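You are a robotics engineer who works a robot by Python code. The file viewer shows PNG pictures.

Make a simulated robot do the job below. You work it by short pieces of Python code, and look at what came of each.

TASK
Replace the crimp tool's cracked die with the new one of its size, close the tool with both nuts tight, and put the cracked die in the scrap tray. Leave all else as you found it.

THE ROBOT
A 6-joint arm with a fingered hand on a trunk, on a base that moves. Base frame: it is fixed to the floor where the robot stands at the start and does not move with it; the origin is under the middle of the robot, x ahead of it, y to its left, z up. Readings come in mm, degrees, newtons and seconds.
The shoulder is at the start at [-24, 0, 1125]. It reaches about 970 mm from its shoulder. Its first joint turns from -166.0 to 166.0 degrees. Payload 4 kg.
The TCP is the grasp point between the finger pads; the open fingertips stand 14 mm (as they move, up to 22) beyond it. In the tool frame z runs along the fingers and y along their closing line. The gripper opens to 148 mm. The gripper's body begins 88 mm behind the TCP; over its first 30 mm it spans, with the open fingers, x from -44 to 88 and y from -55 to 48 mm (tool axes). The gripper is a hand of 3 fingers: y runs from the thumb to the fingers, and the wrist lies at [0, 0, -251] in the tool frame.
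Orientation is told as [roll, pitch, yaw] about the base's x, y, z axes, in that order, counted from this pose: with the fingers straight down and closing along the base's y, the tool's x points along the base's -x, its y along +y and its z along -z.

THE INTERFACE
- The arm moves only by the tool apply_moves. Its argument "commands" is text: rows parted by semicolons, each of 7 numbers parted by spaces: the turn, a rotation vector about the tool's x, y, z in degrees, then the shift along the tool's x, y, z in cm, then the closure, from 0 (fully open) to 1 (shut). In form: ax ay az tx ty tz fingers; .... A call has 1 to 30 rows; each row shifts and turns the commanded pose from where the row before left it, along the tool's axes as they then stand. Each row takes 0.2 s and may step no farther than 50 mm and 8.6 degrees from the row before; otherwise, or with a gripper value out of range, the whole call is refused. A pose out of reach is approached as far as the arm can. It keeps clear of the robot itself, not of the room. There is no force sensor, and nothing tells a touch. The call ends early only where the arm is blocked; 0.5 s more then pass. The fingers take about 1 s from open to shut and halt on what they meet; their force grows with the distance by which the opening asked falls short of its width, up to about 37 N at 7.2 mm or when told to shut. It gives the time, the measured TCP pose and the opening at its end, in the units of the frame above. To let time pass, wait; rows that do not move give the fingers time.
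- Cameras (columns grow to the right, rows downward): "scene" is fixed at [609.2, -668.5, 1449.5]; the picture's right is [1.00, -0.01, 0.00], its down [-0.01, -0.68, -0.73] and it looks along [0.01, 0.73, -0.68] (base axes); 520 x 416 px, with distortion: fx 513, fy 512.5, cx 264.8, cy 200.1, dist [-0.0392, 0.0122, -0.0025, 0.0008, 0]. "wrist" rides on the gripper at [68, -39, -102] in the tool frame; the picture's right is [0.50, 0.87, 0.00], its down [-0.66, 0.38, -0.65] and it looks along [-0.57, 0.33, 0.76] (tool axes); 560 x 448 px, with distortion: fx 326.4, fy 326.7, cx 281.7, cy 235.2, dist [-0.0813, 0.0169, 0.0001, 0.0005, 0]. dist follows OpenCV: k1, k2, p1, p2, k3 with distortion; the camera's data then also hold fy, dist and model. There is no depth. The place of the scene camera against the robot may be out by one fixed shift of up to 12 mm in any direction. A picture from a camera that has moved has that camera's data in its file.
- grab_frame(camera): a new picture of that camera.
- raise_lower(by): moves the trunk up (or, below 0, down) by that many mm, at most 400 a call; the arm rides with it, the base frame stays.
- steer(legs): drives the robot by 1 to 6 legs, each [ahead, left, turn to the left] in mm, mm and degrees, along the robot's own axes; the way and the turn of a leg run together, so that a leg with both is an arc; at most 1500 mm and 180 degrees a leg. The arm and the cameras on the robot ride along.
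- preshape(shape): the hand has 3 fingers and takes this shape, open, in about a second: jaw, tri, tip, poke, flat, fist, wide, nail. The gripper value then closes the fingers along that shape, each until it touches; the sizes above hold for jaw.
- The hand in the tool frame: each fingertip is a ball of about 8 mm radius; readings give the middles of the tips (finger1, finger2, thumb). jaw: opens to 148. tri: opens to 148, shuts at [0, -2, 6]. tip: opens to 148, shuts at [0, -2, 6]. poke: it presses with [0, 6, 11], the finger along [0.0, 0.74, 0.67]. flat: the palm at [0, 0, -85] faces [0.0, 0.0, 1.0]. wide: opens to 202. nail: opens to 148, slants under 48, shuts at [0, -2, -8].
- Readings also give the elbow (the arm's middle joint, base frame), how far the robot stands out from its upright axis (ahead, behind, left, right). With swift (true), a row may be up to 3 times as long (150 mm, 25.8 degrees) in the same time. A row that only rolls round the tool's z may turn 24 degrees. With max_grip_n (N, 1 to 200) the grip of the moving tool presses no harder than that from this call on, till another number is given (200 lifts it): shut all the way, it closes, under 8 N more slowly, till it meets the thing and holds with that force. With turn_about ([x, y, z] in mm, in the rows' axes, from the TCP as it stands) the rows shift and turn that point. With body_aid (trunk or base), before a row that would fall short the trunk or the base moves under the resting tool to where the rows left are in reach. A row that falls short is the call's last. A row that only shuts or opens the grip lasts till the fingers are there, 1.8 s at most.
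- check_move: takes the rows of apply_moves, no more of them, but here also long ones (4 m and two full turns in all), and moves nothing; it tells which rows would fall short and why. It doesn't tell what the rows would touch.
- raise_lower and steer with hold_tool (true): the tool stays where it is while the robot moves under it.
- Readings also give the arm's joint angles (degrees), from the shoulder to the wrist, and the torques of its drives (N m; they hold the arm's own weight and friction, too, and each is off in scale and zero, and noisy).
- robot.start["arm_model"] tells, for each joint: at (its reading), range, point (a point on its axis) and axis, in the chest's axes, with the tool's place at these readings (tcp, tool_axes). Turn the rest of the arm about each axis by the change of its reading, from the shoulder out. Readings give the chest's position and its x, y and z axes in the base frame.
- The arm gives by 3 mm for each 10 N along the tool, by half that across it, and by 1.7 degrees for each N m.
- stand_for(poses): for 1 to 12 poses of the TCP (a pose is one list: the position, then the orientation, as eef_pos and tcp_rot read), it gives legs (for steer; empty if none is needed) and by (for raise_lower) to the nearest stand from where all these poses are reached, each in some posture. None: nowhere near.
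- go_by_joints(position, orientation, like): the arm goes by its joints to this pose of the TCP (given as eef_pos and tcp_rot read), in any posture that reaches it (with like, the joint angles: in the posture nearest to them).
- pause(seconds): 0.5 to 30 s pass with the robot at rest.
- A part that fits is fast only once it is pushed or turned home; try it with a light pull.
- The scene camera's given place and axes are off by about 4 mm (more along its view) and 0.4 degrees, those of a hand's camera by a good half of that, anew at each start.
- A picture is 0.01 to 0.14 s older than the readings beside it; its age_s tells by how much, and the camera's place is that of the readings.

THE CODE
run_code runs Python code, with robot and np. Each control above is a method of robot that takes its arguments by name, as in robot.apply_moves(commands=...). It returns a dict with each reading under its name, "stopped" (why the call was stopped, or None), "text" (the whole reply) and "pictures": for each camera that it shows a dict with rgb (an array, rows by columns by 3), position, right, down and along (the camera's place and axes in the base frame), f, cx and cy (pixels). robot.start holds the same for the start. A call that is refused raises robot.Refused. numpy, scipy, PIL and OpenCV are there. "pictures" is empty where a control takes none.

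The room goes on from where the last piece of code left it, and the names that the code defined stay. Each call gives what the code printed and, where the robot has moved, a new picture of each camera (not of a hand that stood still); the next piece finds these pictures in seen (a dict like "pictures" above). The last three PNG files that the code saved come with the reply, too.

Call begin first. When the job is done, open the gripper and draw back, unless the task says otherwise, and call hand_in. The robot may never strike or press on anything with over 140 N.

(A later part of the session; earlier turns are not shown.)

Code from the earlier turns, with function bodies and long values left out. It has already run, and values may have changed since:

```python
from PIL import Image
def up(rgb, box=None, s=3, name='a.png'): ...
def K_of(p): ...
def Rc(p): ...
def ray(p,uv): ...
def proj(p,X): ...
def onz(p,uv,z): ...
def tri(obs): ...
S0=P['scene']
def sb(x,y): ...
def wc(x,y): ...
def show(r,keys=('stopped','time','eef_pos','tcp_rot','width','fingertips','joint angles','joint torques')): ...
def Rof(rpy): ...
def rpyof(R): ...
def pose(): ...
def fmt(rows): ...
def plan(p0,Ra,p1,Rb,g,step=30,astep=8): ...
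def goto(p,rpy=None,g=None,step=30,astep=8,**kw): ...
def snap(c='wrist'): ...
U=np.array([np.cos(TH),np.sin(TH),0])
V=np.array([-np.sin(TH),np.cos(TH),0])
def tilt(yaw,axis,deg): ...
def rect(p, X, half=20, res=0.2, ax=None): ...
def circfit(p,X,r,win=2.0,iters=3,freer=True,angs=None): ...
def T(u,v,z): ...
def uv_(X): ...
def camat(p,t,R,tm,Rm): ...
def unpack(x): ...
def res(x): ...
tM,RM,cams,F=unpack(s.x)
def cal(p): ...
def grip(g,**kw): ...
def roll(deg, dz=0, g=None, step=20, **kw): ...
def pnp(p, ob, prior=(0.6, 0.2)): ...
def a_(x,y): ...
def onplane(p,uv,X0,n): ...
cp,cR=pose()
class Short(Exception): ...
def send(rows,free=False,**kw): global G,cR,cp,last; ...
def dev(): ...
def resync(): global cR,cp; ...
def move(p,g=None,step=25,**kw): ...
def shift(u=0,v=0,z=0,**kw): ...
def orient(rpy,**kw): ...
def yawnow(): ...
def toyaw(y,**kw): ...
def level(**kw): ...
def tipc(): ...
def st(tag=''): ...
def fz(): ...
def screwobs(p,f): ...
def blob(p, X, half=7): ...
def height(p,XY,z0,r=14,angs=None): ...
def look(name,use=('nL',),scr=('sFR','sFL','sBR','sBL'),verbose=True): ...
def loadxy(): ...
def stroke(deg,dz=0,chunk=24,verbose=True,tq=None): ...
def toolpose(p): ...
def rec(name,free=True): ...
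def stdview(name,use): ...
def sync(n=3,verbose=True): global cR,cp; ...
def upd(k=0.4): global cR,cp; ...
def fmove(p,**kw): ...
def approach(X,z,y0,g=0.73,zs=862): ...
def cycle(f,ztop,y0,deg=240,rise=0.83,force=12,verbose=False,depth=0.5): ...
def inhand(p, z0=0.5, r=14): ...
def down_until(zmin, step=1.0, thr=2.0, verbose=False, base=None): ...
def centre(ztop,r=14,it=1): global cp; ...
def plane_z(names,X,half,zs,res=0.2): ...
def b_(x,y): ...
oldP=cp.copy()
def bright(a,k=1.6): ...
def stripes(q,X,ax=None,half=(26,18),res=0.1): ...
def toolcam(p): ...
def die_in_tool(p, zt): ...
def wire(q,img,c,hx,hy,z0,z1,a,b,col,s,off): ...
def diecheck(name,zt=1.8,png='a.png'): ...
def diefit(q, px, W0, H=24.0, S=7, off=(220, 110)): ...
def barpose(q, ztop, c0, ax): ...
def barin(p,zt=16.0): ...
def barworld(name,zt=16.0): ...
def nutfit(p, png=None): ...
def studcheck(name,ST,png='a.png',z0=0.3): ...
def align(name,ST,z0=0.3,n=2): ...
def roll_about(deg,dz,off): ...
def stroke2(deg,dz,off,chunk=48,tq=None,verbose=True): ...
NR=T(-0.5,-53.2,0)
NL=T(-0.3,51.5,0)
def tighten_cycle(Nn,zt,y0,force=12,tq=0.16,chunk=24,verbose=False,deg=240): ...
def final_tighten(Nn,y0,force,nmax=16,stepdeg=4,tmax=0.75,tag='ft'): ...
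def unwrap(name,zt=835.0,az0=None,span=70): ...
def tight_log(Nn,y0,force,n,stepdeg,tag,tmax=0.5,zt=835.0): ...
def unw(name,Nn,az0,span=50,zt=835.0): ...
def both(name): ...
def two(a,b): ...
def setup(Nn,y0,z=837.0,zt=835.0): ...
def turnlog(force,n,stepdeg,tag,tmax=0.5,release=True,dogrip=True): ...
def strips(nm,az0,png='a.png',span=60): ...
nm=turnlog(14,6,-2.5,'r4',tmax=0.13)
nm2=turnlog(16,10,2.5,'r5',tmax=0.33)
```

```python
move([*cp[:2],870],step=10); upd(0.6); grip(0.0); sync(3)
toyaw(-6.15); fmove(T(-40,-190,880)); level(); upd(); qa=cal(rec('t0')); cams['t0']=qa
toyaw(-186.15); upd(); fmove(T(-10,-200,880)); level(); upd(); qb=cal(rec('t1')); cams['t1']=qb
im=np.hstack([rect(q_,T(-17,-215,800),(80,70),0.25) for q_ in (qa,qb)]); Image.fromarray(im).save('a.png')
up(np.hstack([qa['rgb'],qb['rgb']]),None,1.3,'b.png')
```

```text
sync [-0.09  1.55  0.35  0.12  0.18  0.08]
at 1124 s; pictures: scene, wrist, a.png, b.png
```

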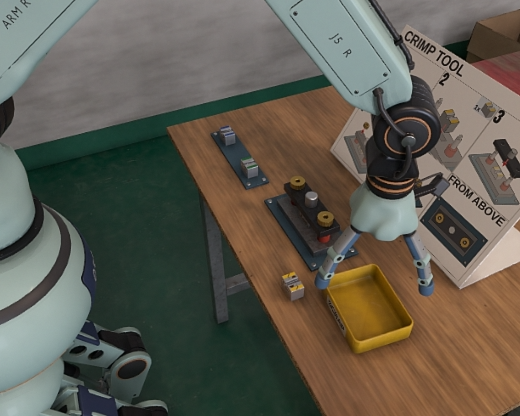

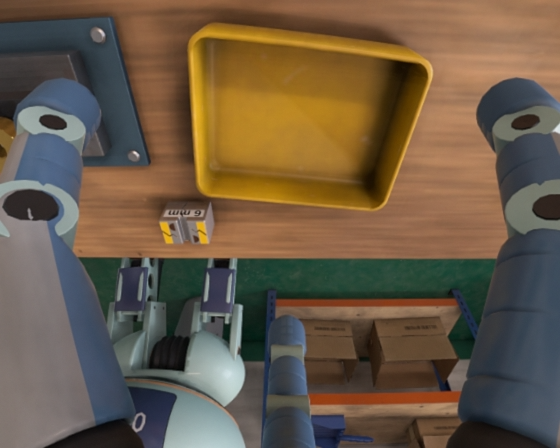

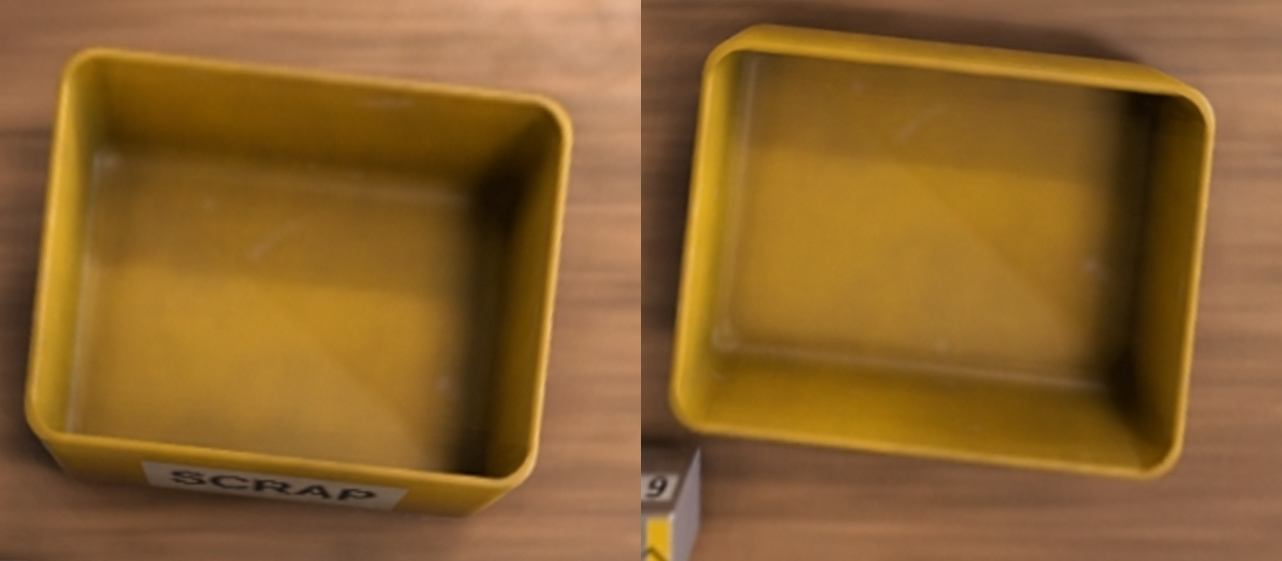

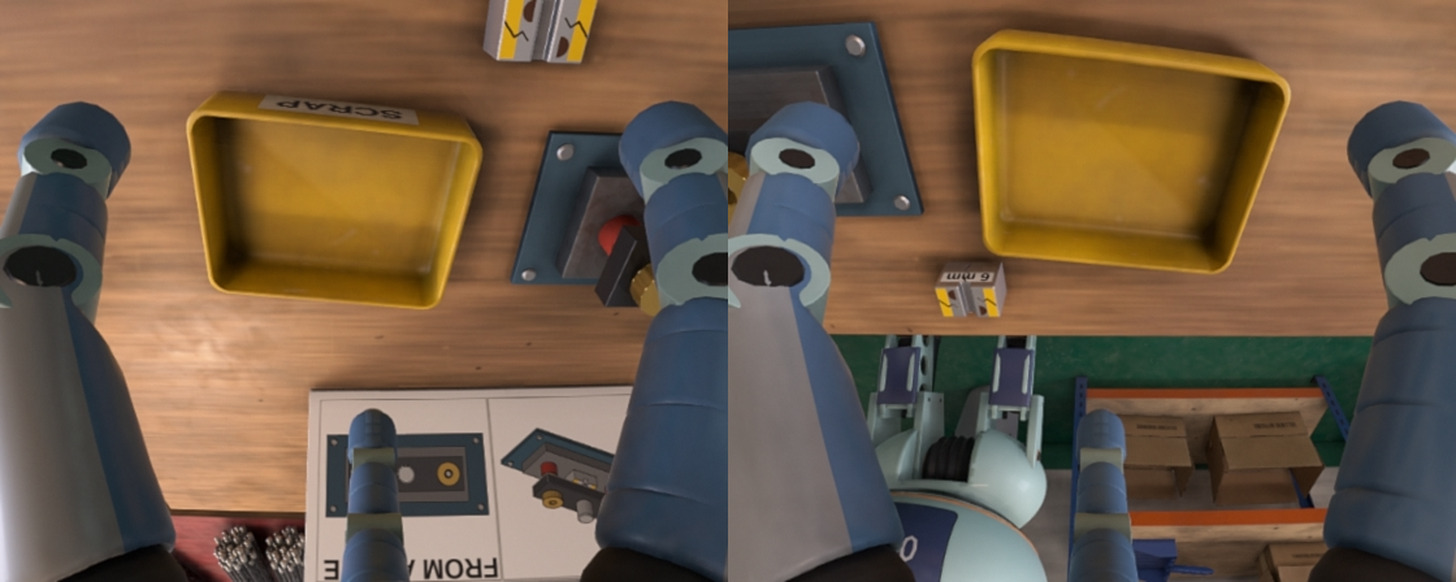

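```python
c,a,s_,ar=stripes(qb,[*(oldP+U*8.6-V*1.3)[:2],788]); print(uv_(c),a,s_,ar)
OLD=c
toyaw(-66.15); approach(OLD-U*7.5,806,-66.15+a,g=0.65,zs=880)
p=rec('o0'); X,a2,s2,ar=die_in_tool(p,cp[2]-788); print(X,a2,s2)
d=cR@np.array([X[0]+0.5,X[1]-7.5,0]); 
if np.linalg.norm(d)<4: move(cp+d*0.8)
down_until(788.5,3.0,1.6)
p=rec('o1'); print(die_in_tool(p,cp[2]-788))
grip(1.0,max_grip_n=8); last=robot.pause(seconds=0.5); print(last['fingertips'])
shift(z=8,step=3); p=rec('o2'); print(die_in_tool(p,0.5)); st()
```

```text
[ -97.9  -120.69  788.  ] -0.2099547635732871 28.93167537729097 [148, 124]
[ 0.72  7.9  18.16] 0.4631601376674827 28.666372748923113
no touch t1136 cmd [-104.78 -119.46  788.5 ] yaw-66.3 dev [ 0.83  1.12 -0.9  -0.02 -0.05  0.02] w 50.6 tipc [-0.03 -0.04 33.66  5.93] J7 -31.9 T [0.71, -16.51, -3.03, 0.07, -0.08, -0.1]
[-16.53 -16.73 -16.16 -16.54 -16.7  -16.51]
(array([-0.71,  7.6 ,  0.5 ]), np.float64(0.4344098854937642), np.float64(28.998518748514698), [128, 123])
[[22.9, 13.4, 5.0], [-25.6, 13.7, 5.4], [0.0, -9.8, 4.1]]
(array([-0.69,  8.37,  0.5 ]), np.float64(0.9826039435624757), np.float64(28.999858356517773), [121, 124])
 t1140 cmd [-104.78 -119.46  796.5 ] yaw-66.3 dev [ 0.63 -0.58 -1.6  -0.02 -0.05  0.02] w 25.1 tipc [-1.34 14.39 24.27  5.07] J7 -31.4 T [0.64, -16.99, -3.33, -0.04, -0.03, -0.02]
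at 1140 s; pictures: scene, wrist
```

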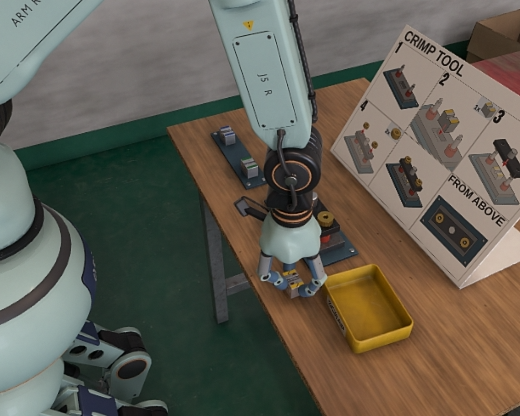

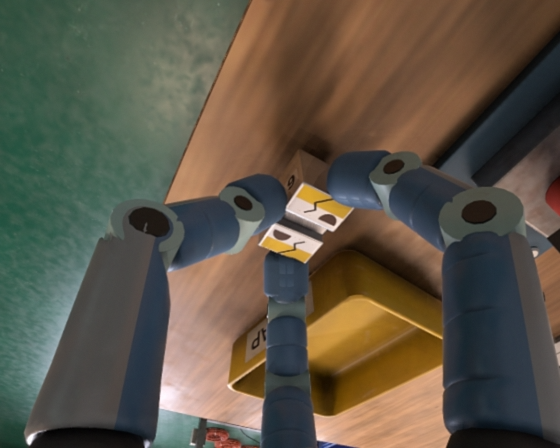

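```python
move([*cp[:2],850],step=10); upd(); move(T(-3.5,-211,850),step=12); upd(); orient([0,0,-71.6]); move([*cp[:2],810],step=8); upd(); move([*cp[:2],798],step=4); st()
hit=down_until(785,1.0,1.6)
if hit:
    shift(z=1); grip(0.68); st('open'); p=rec('o3')
    shift(z=50,step=8); upd(0.5); st()
```

```text
t1148 cmd [  -2.88 -211.34  798.  ] yaw-71.6 dev [-0.12 -0.74 -0.6   0.08  0.03  0.08] w 25.6 tipc [-0.54 13.88 24.48  5.03] J7 -26.2 T [1.15, -21.72, -4.7, 0.04, -0.13, -0.11]
touch 3.1 t1152 cmd [  -2.88 -211.34  791.  ] yaw-71.6 dev [ 0.78 -0.34 -0.1   0.01 -0.1   0.08] w 25.2 tipc [-0.85 12.85 23.46  5.17] J7 -26.3 T [1.1, -18.26, -3.84, -0.04, 0.31, -0.04]
open t1154 cmd [  -2.88 -211.34  792.  ] yaw-71.6 dev [ 0.88 -0.24 -1.    0.08  0.03  0.08] w 47.8 tipc [-0.92  1.52 32.12  6.13] J7 -26.3 T [1.21, -20.39, -4.76, -0.01, -0.02, -0.07]
 t1156 cmd [  -3.52 -210.91  841.65] yaw-71.5 dev [-0.76  0.13 -0.35  0.06  0.02  0.13] w 47.6 tipc [-0.02  0.97 31.58  6.  ] J7 -25.7 T [0.97, -19.39, -5.4, -0.07, 0.06, -0.02]
at 1156 s; pictures: scene, wrist
```

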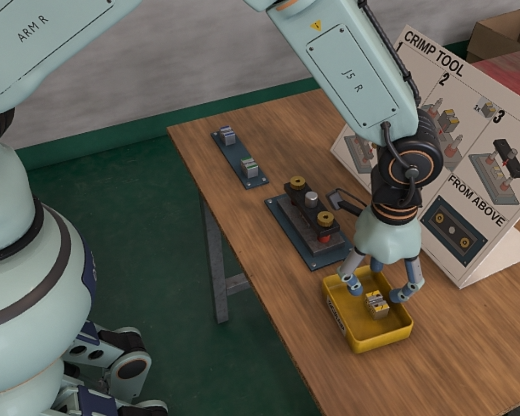

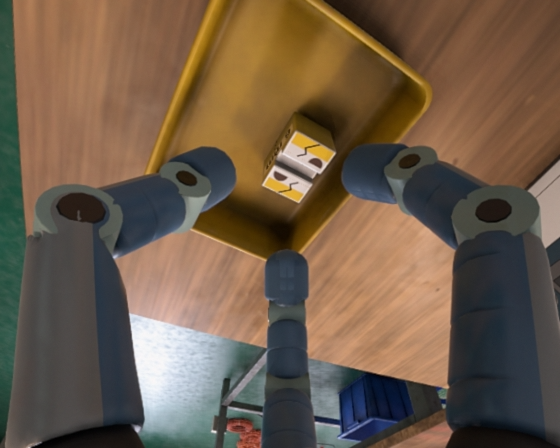

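```python
move([*cp[:2],900],step=15); grip(0.0,max_grip_n=200); toyaw(-6.15)
fmove(T(-110,0,900)); fmove(T(-110,0,845)); p=rec('fin'); up(bright(p['rgb'][::-1,::-1].copy(),1.3),(120,60,440,260),4,'a.png')
fmove(T(-110,0,900)); fmove(T(-150,-40,980)); st()
s=snap('scene')
up(np.hstack([S0['rgb'][100:370,180:440],s['rgb'][100:370,180:440]]),None,2.8,'b.png')
fmove(T(-170,-90,1000)); st()
```

```text
t1165 cmd [-150.35  -40.01  980.08] yaw-6.3 dev [-0.47 -0.22  0.12  0.09  0.03 -0.1 ] w 147.0 tipc [ 0.1  -0.39 82.11  6.33] J7 -74.6 T [0.0, -9.38, -5.38, -0.1, 0.05, -0.06]
 t1166 cmd [-170.05  -90.   1000.16] yaw-6.3 dev [-0.06 -0.03  0.24  0.16  0.1  -0.08] w 147.0 tipc [ 0.1  -0.39 82.11  6.33] J7 -85.5 T [-0.04, -8.77, -5.67, -0.08, -0.11, -0.08]
at 1166 s; pictures: scene, wrist, a.png, b.png
```

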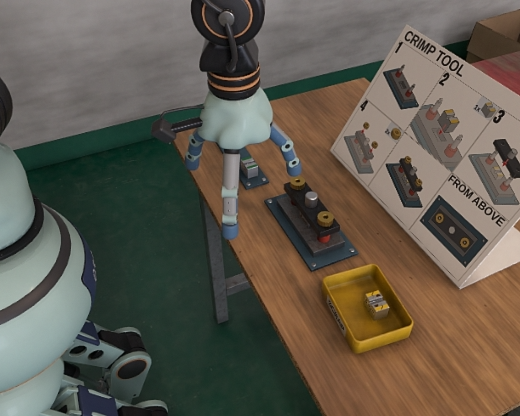

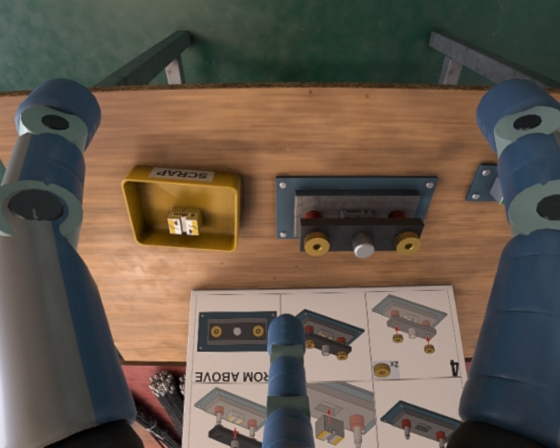

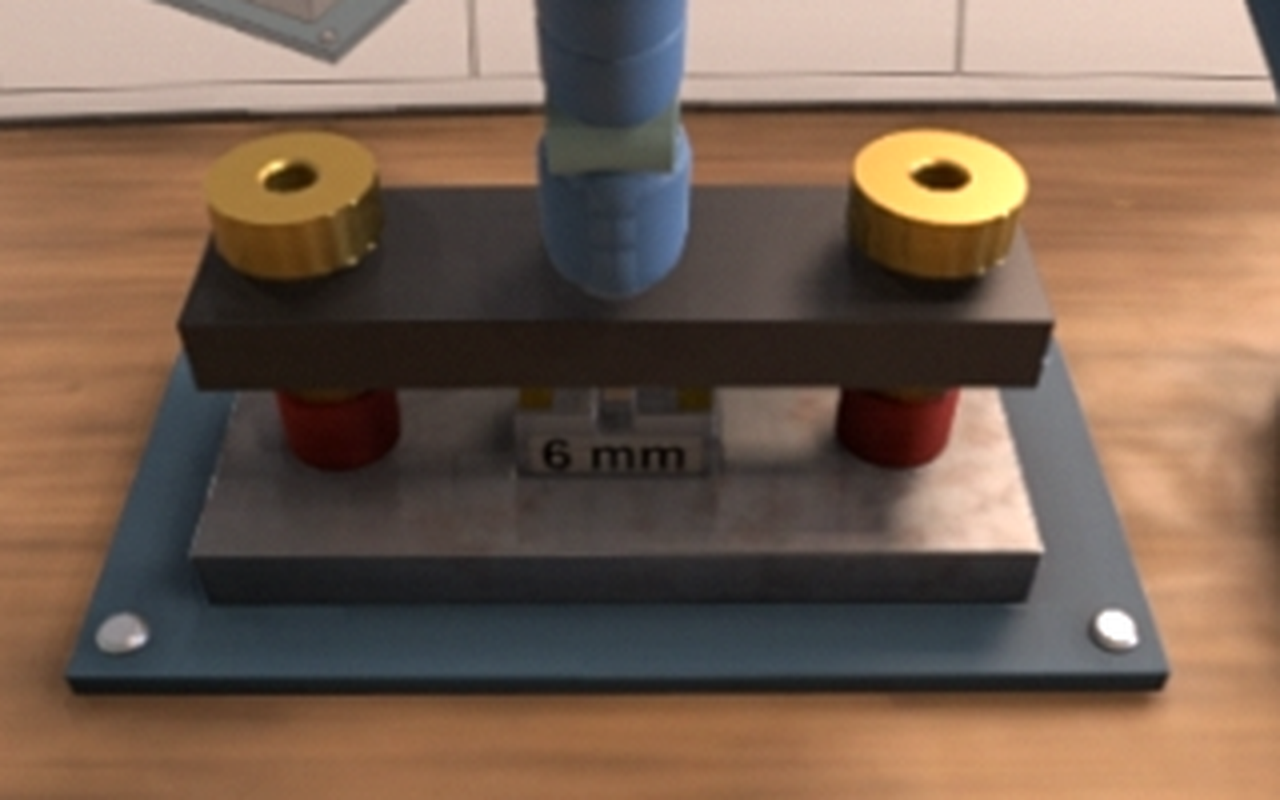

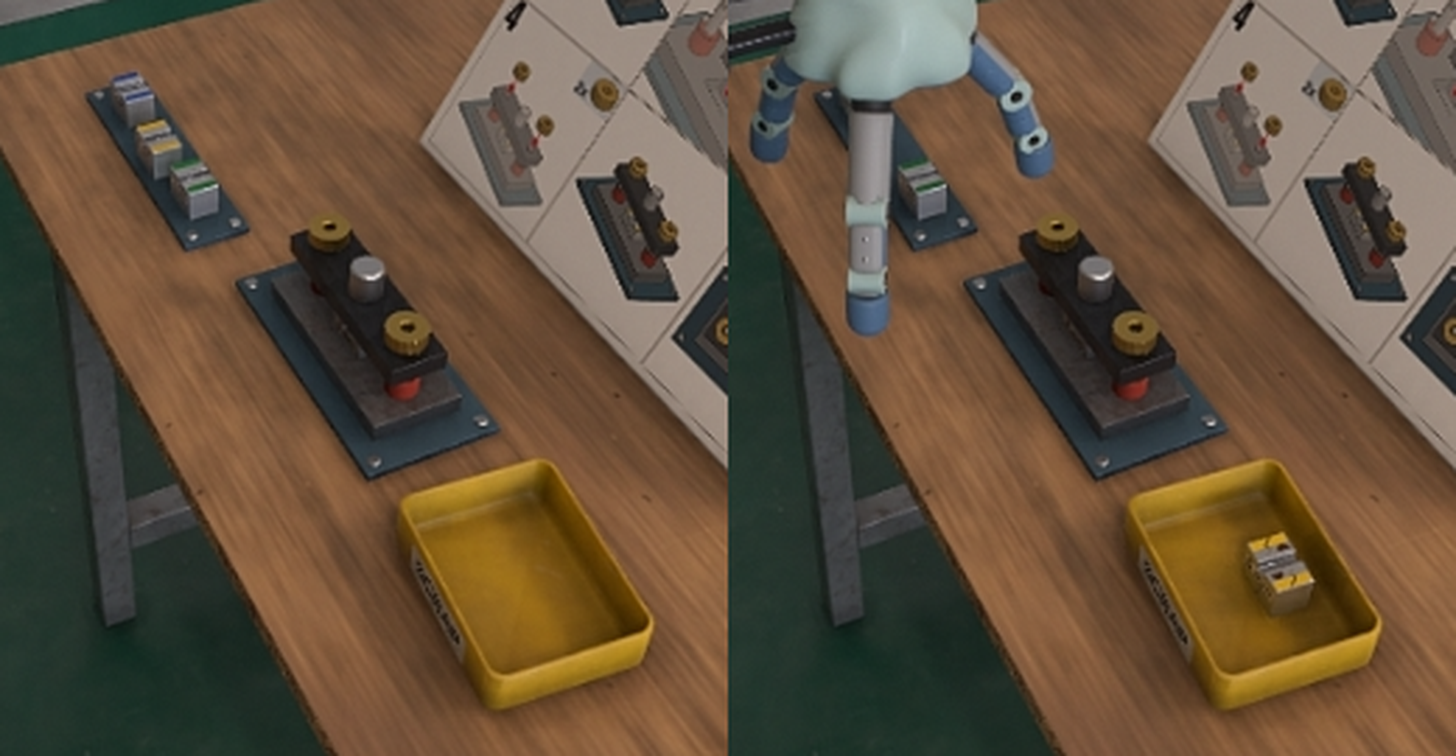

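Request:
hand_in()

```text
Handed in.
```

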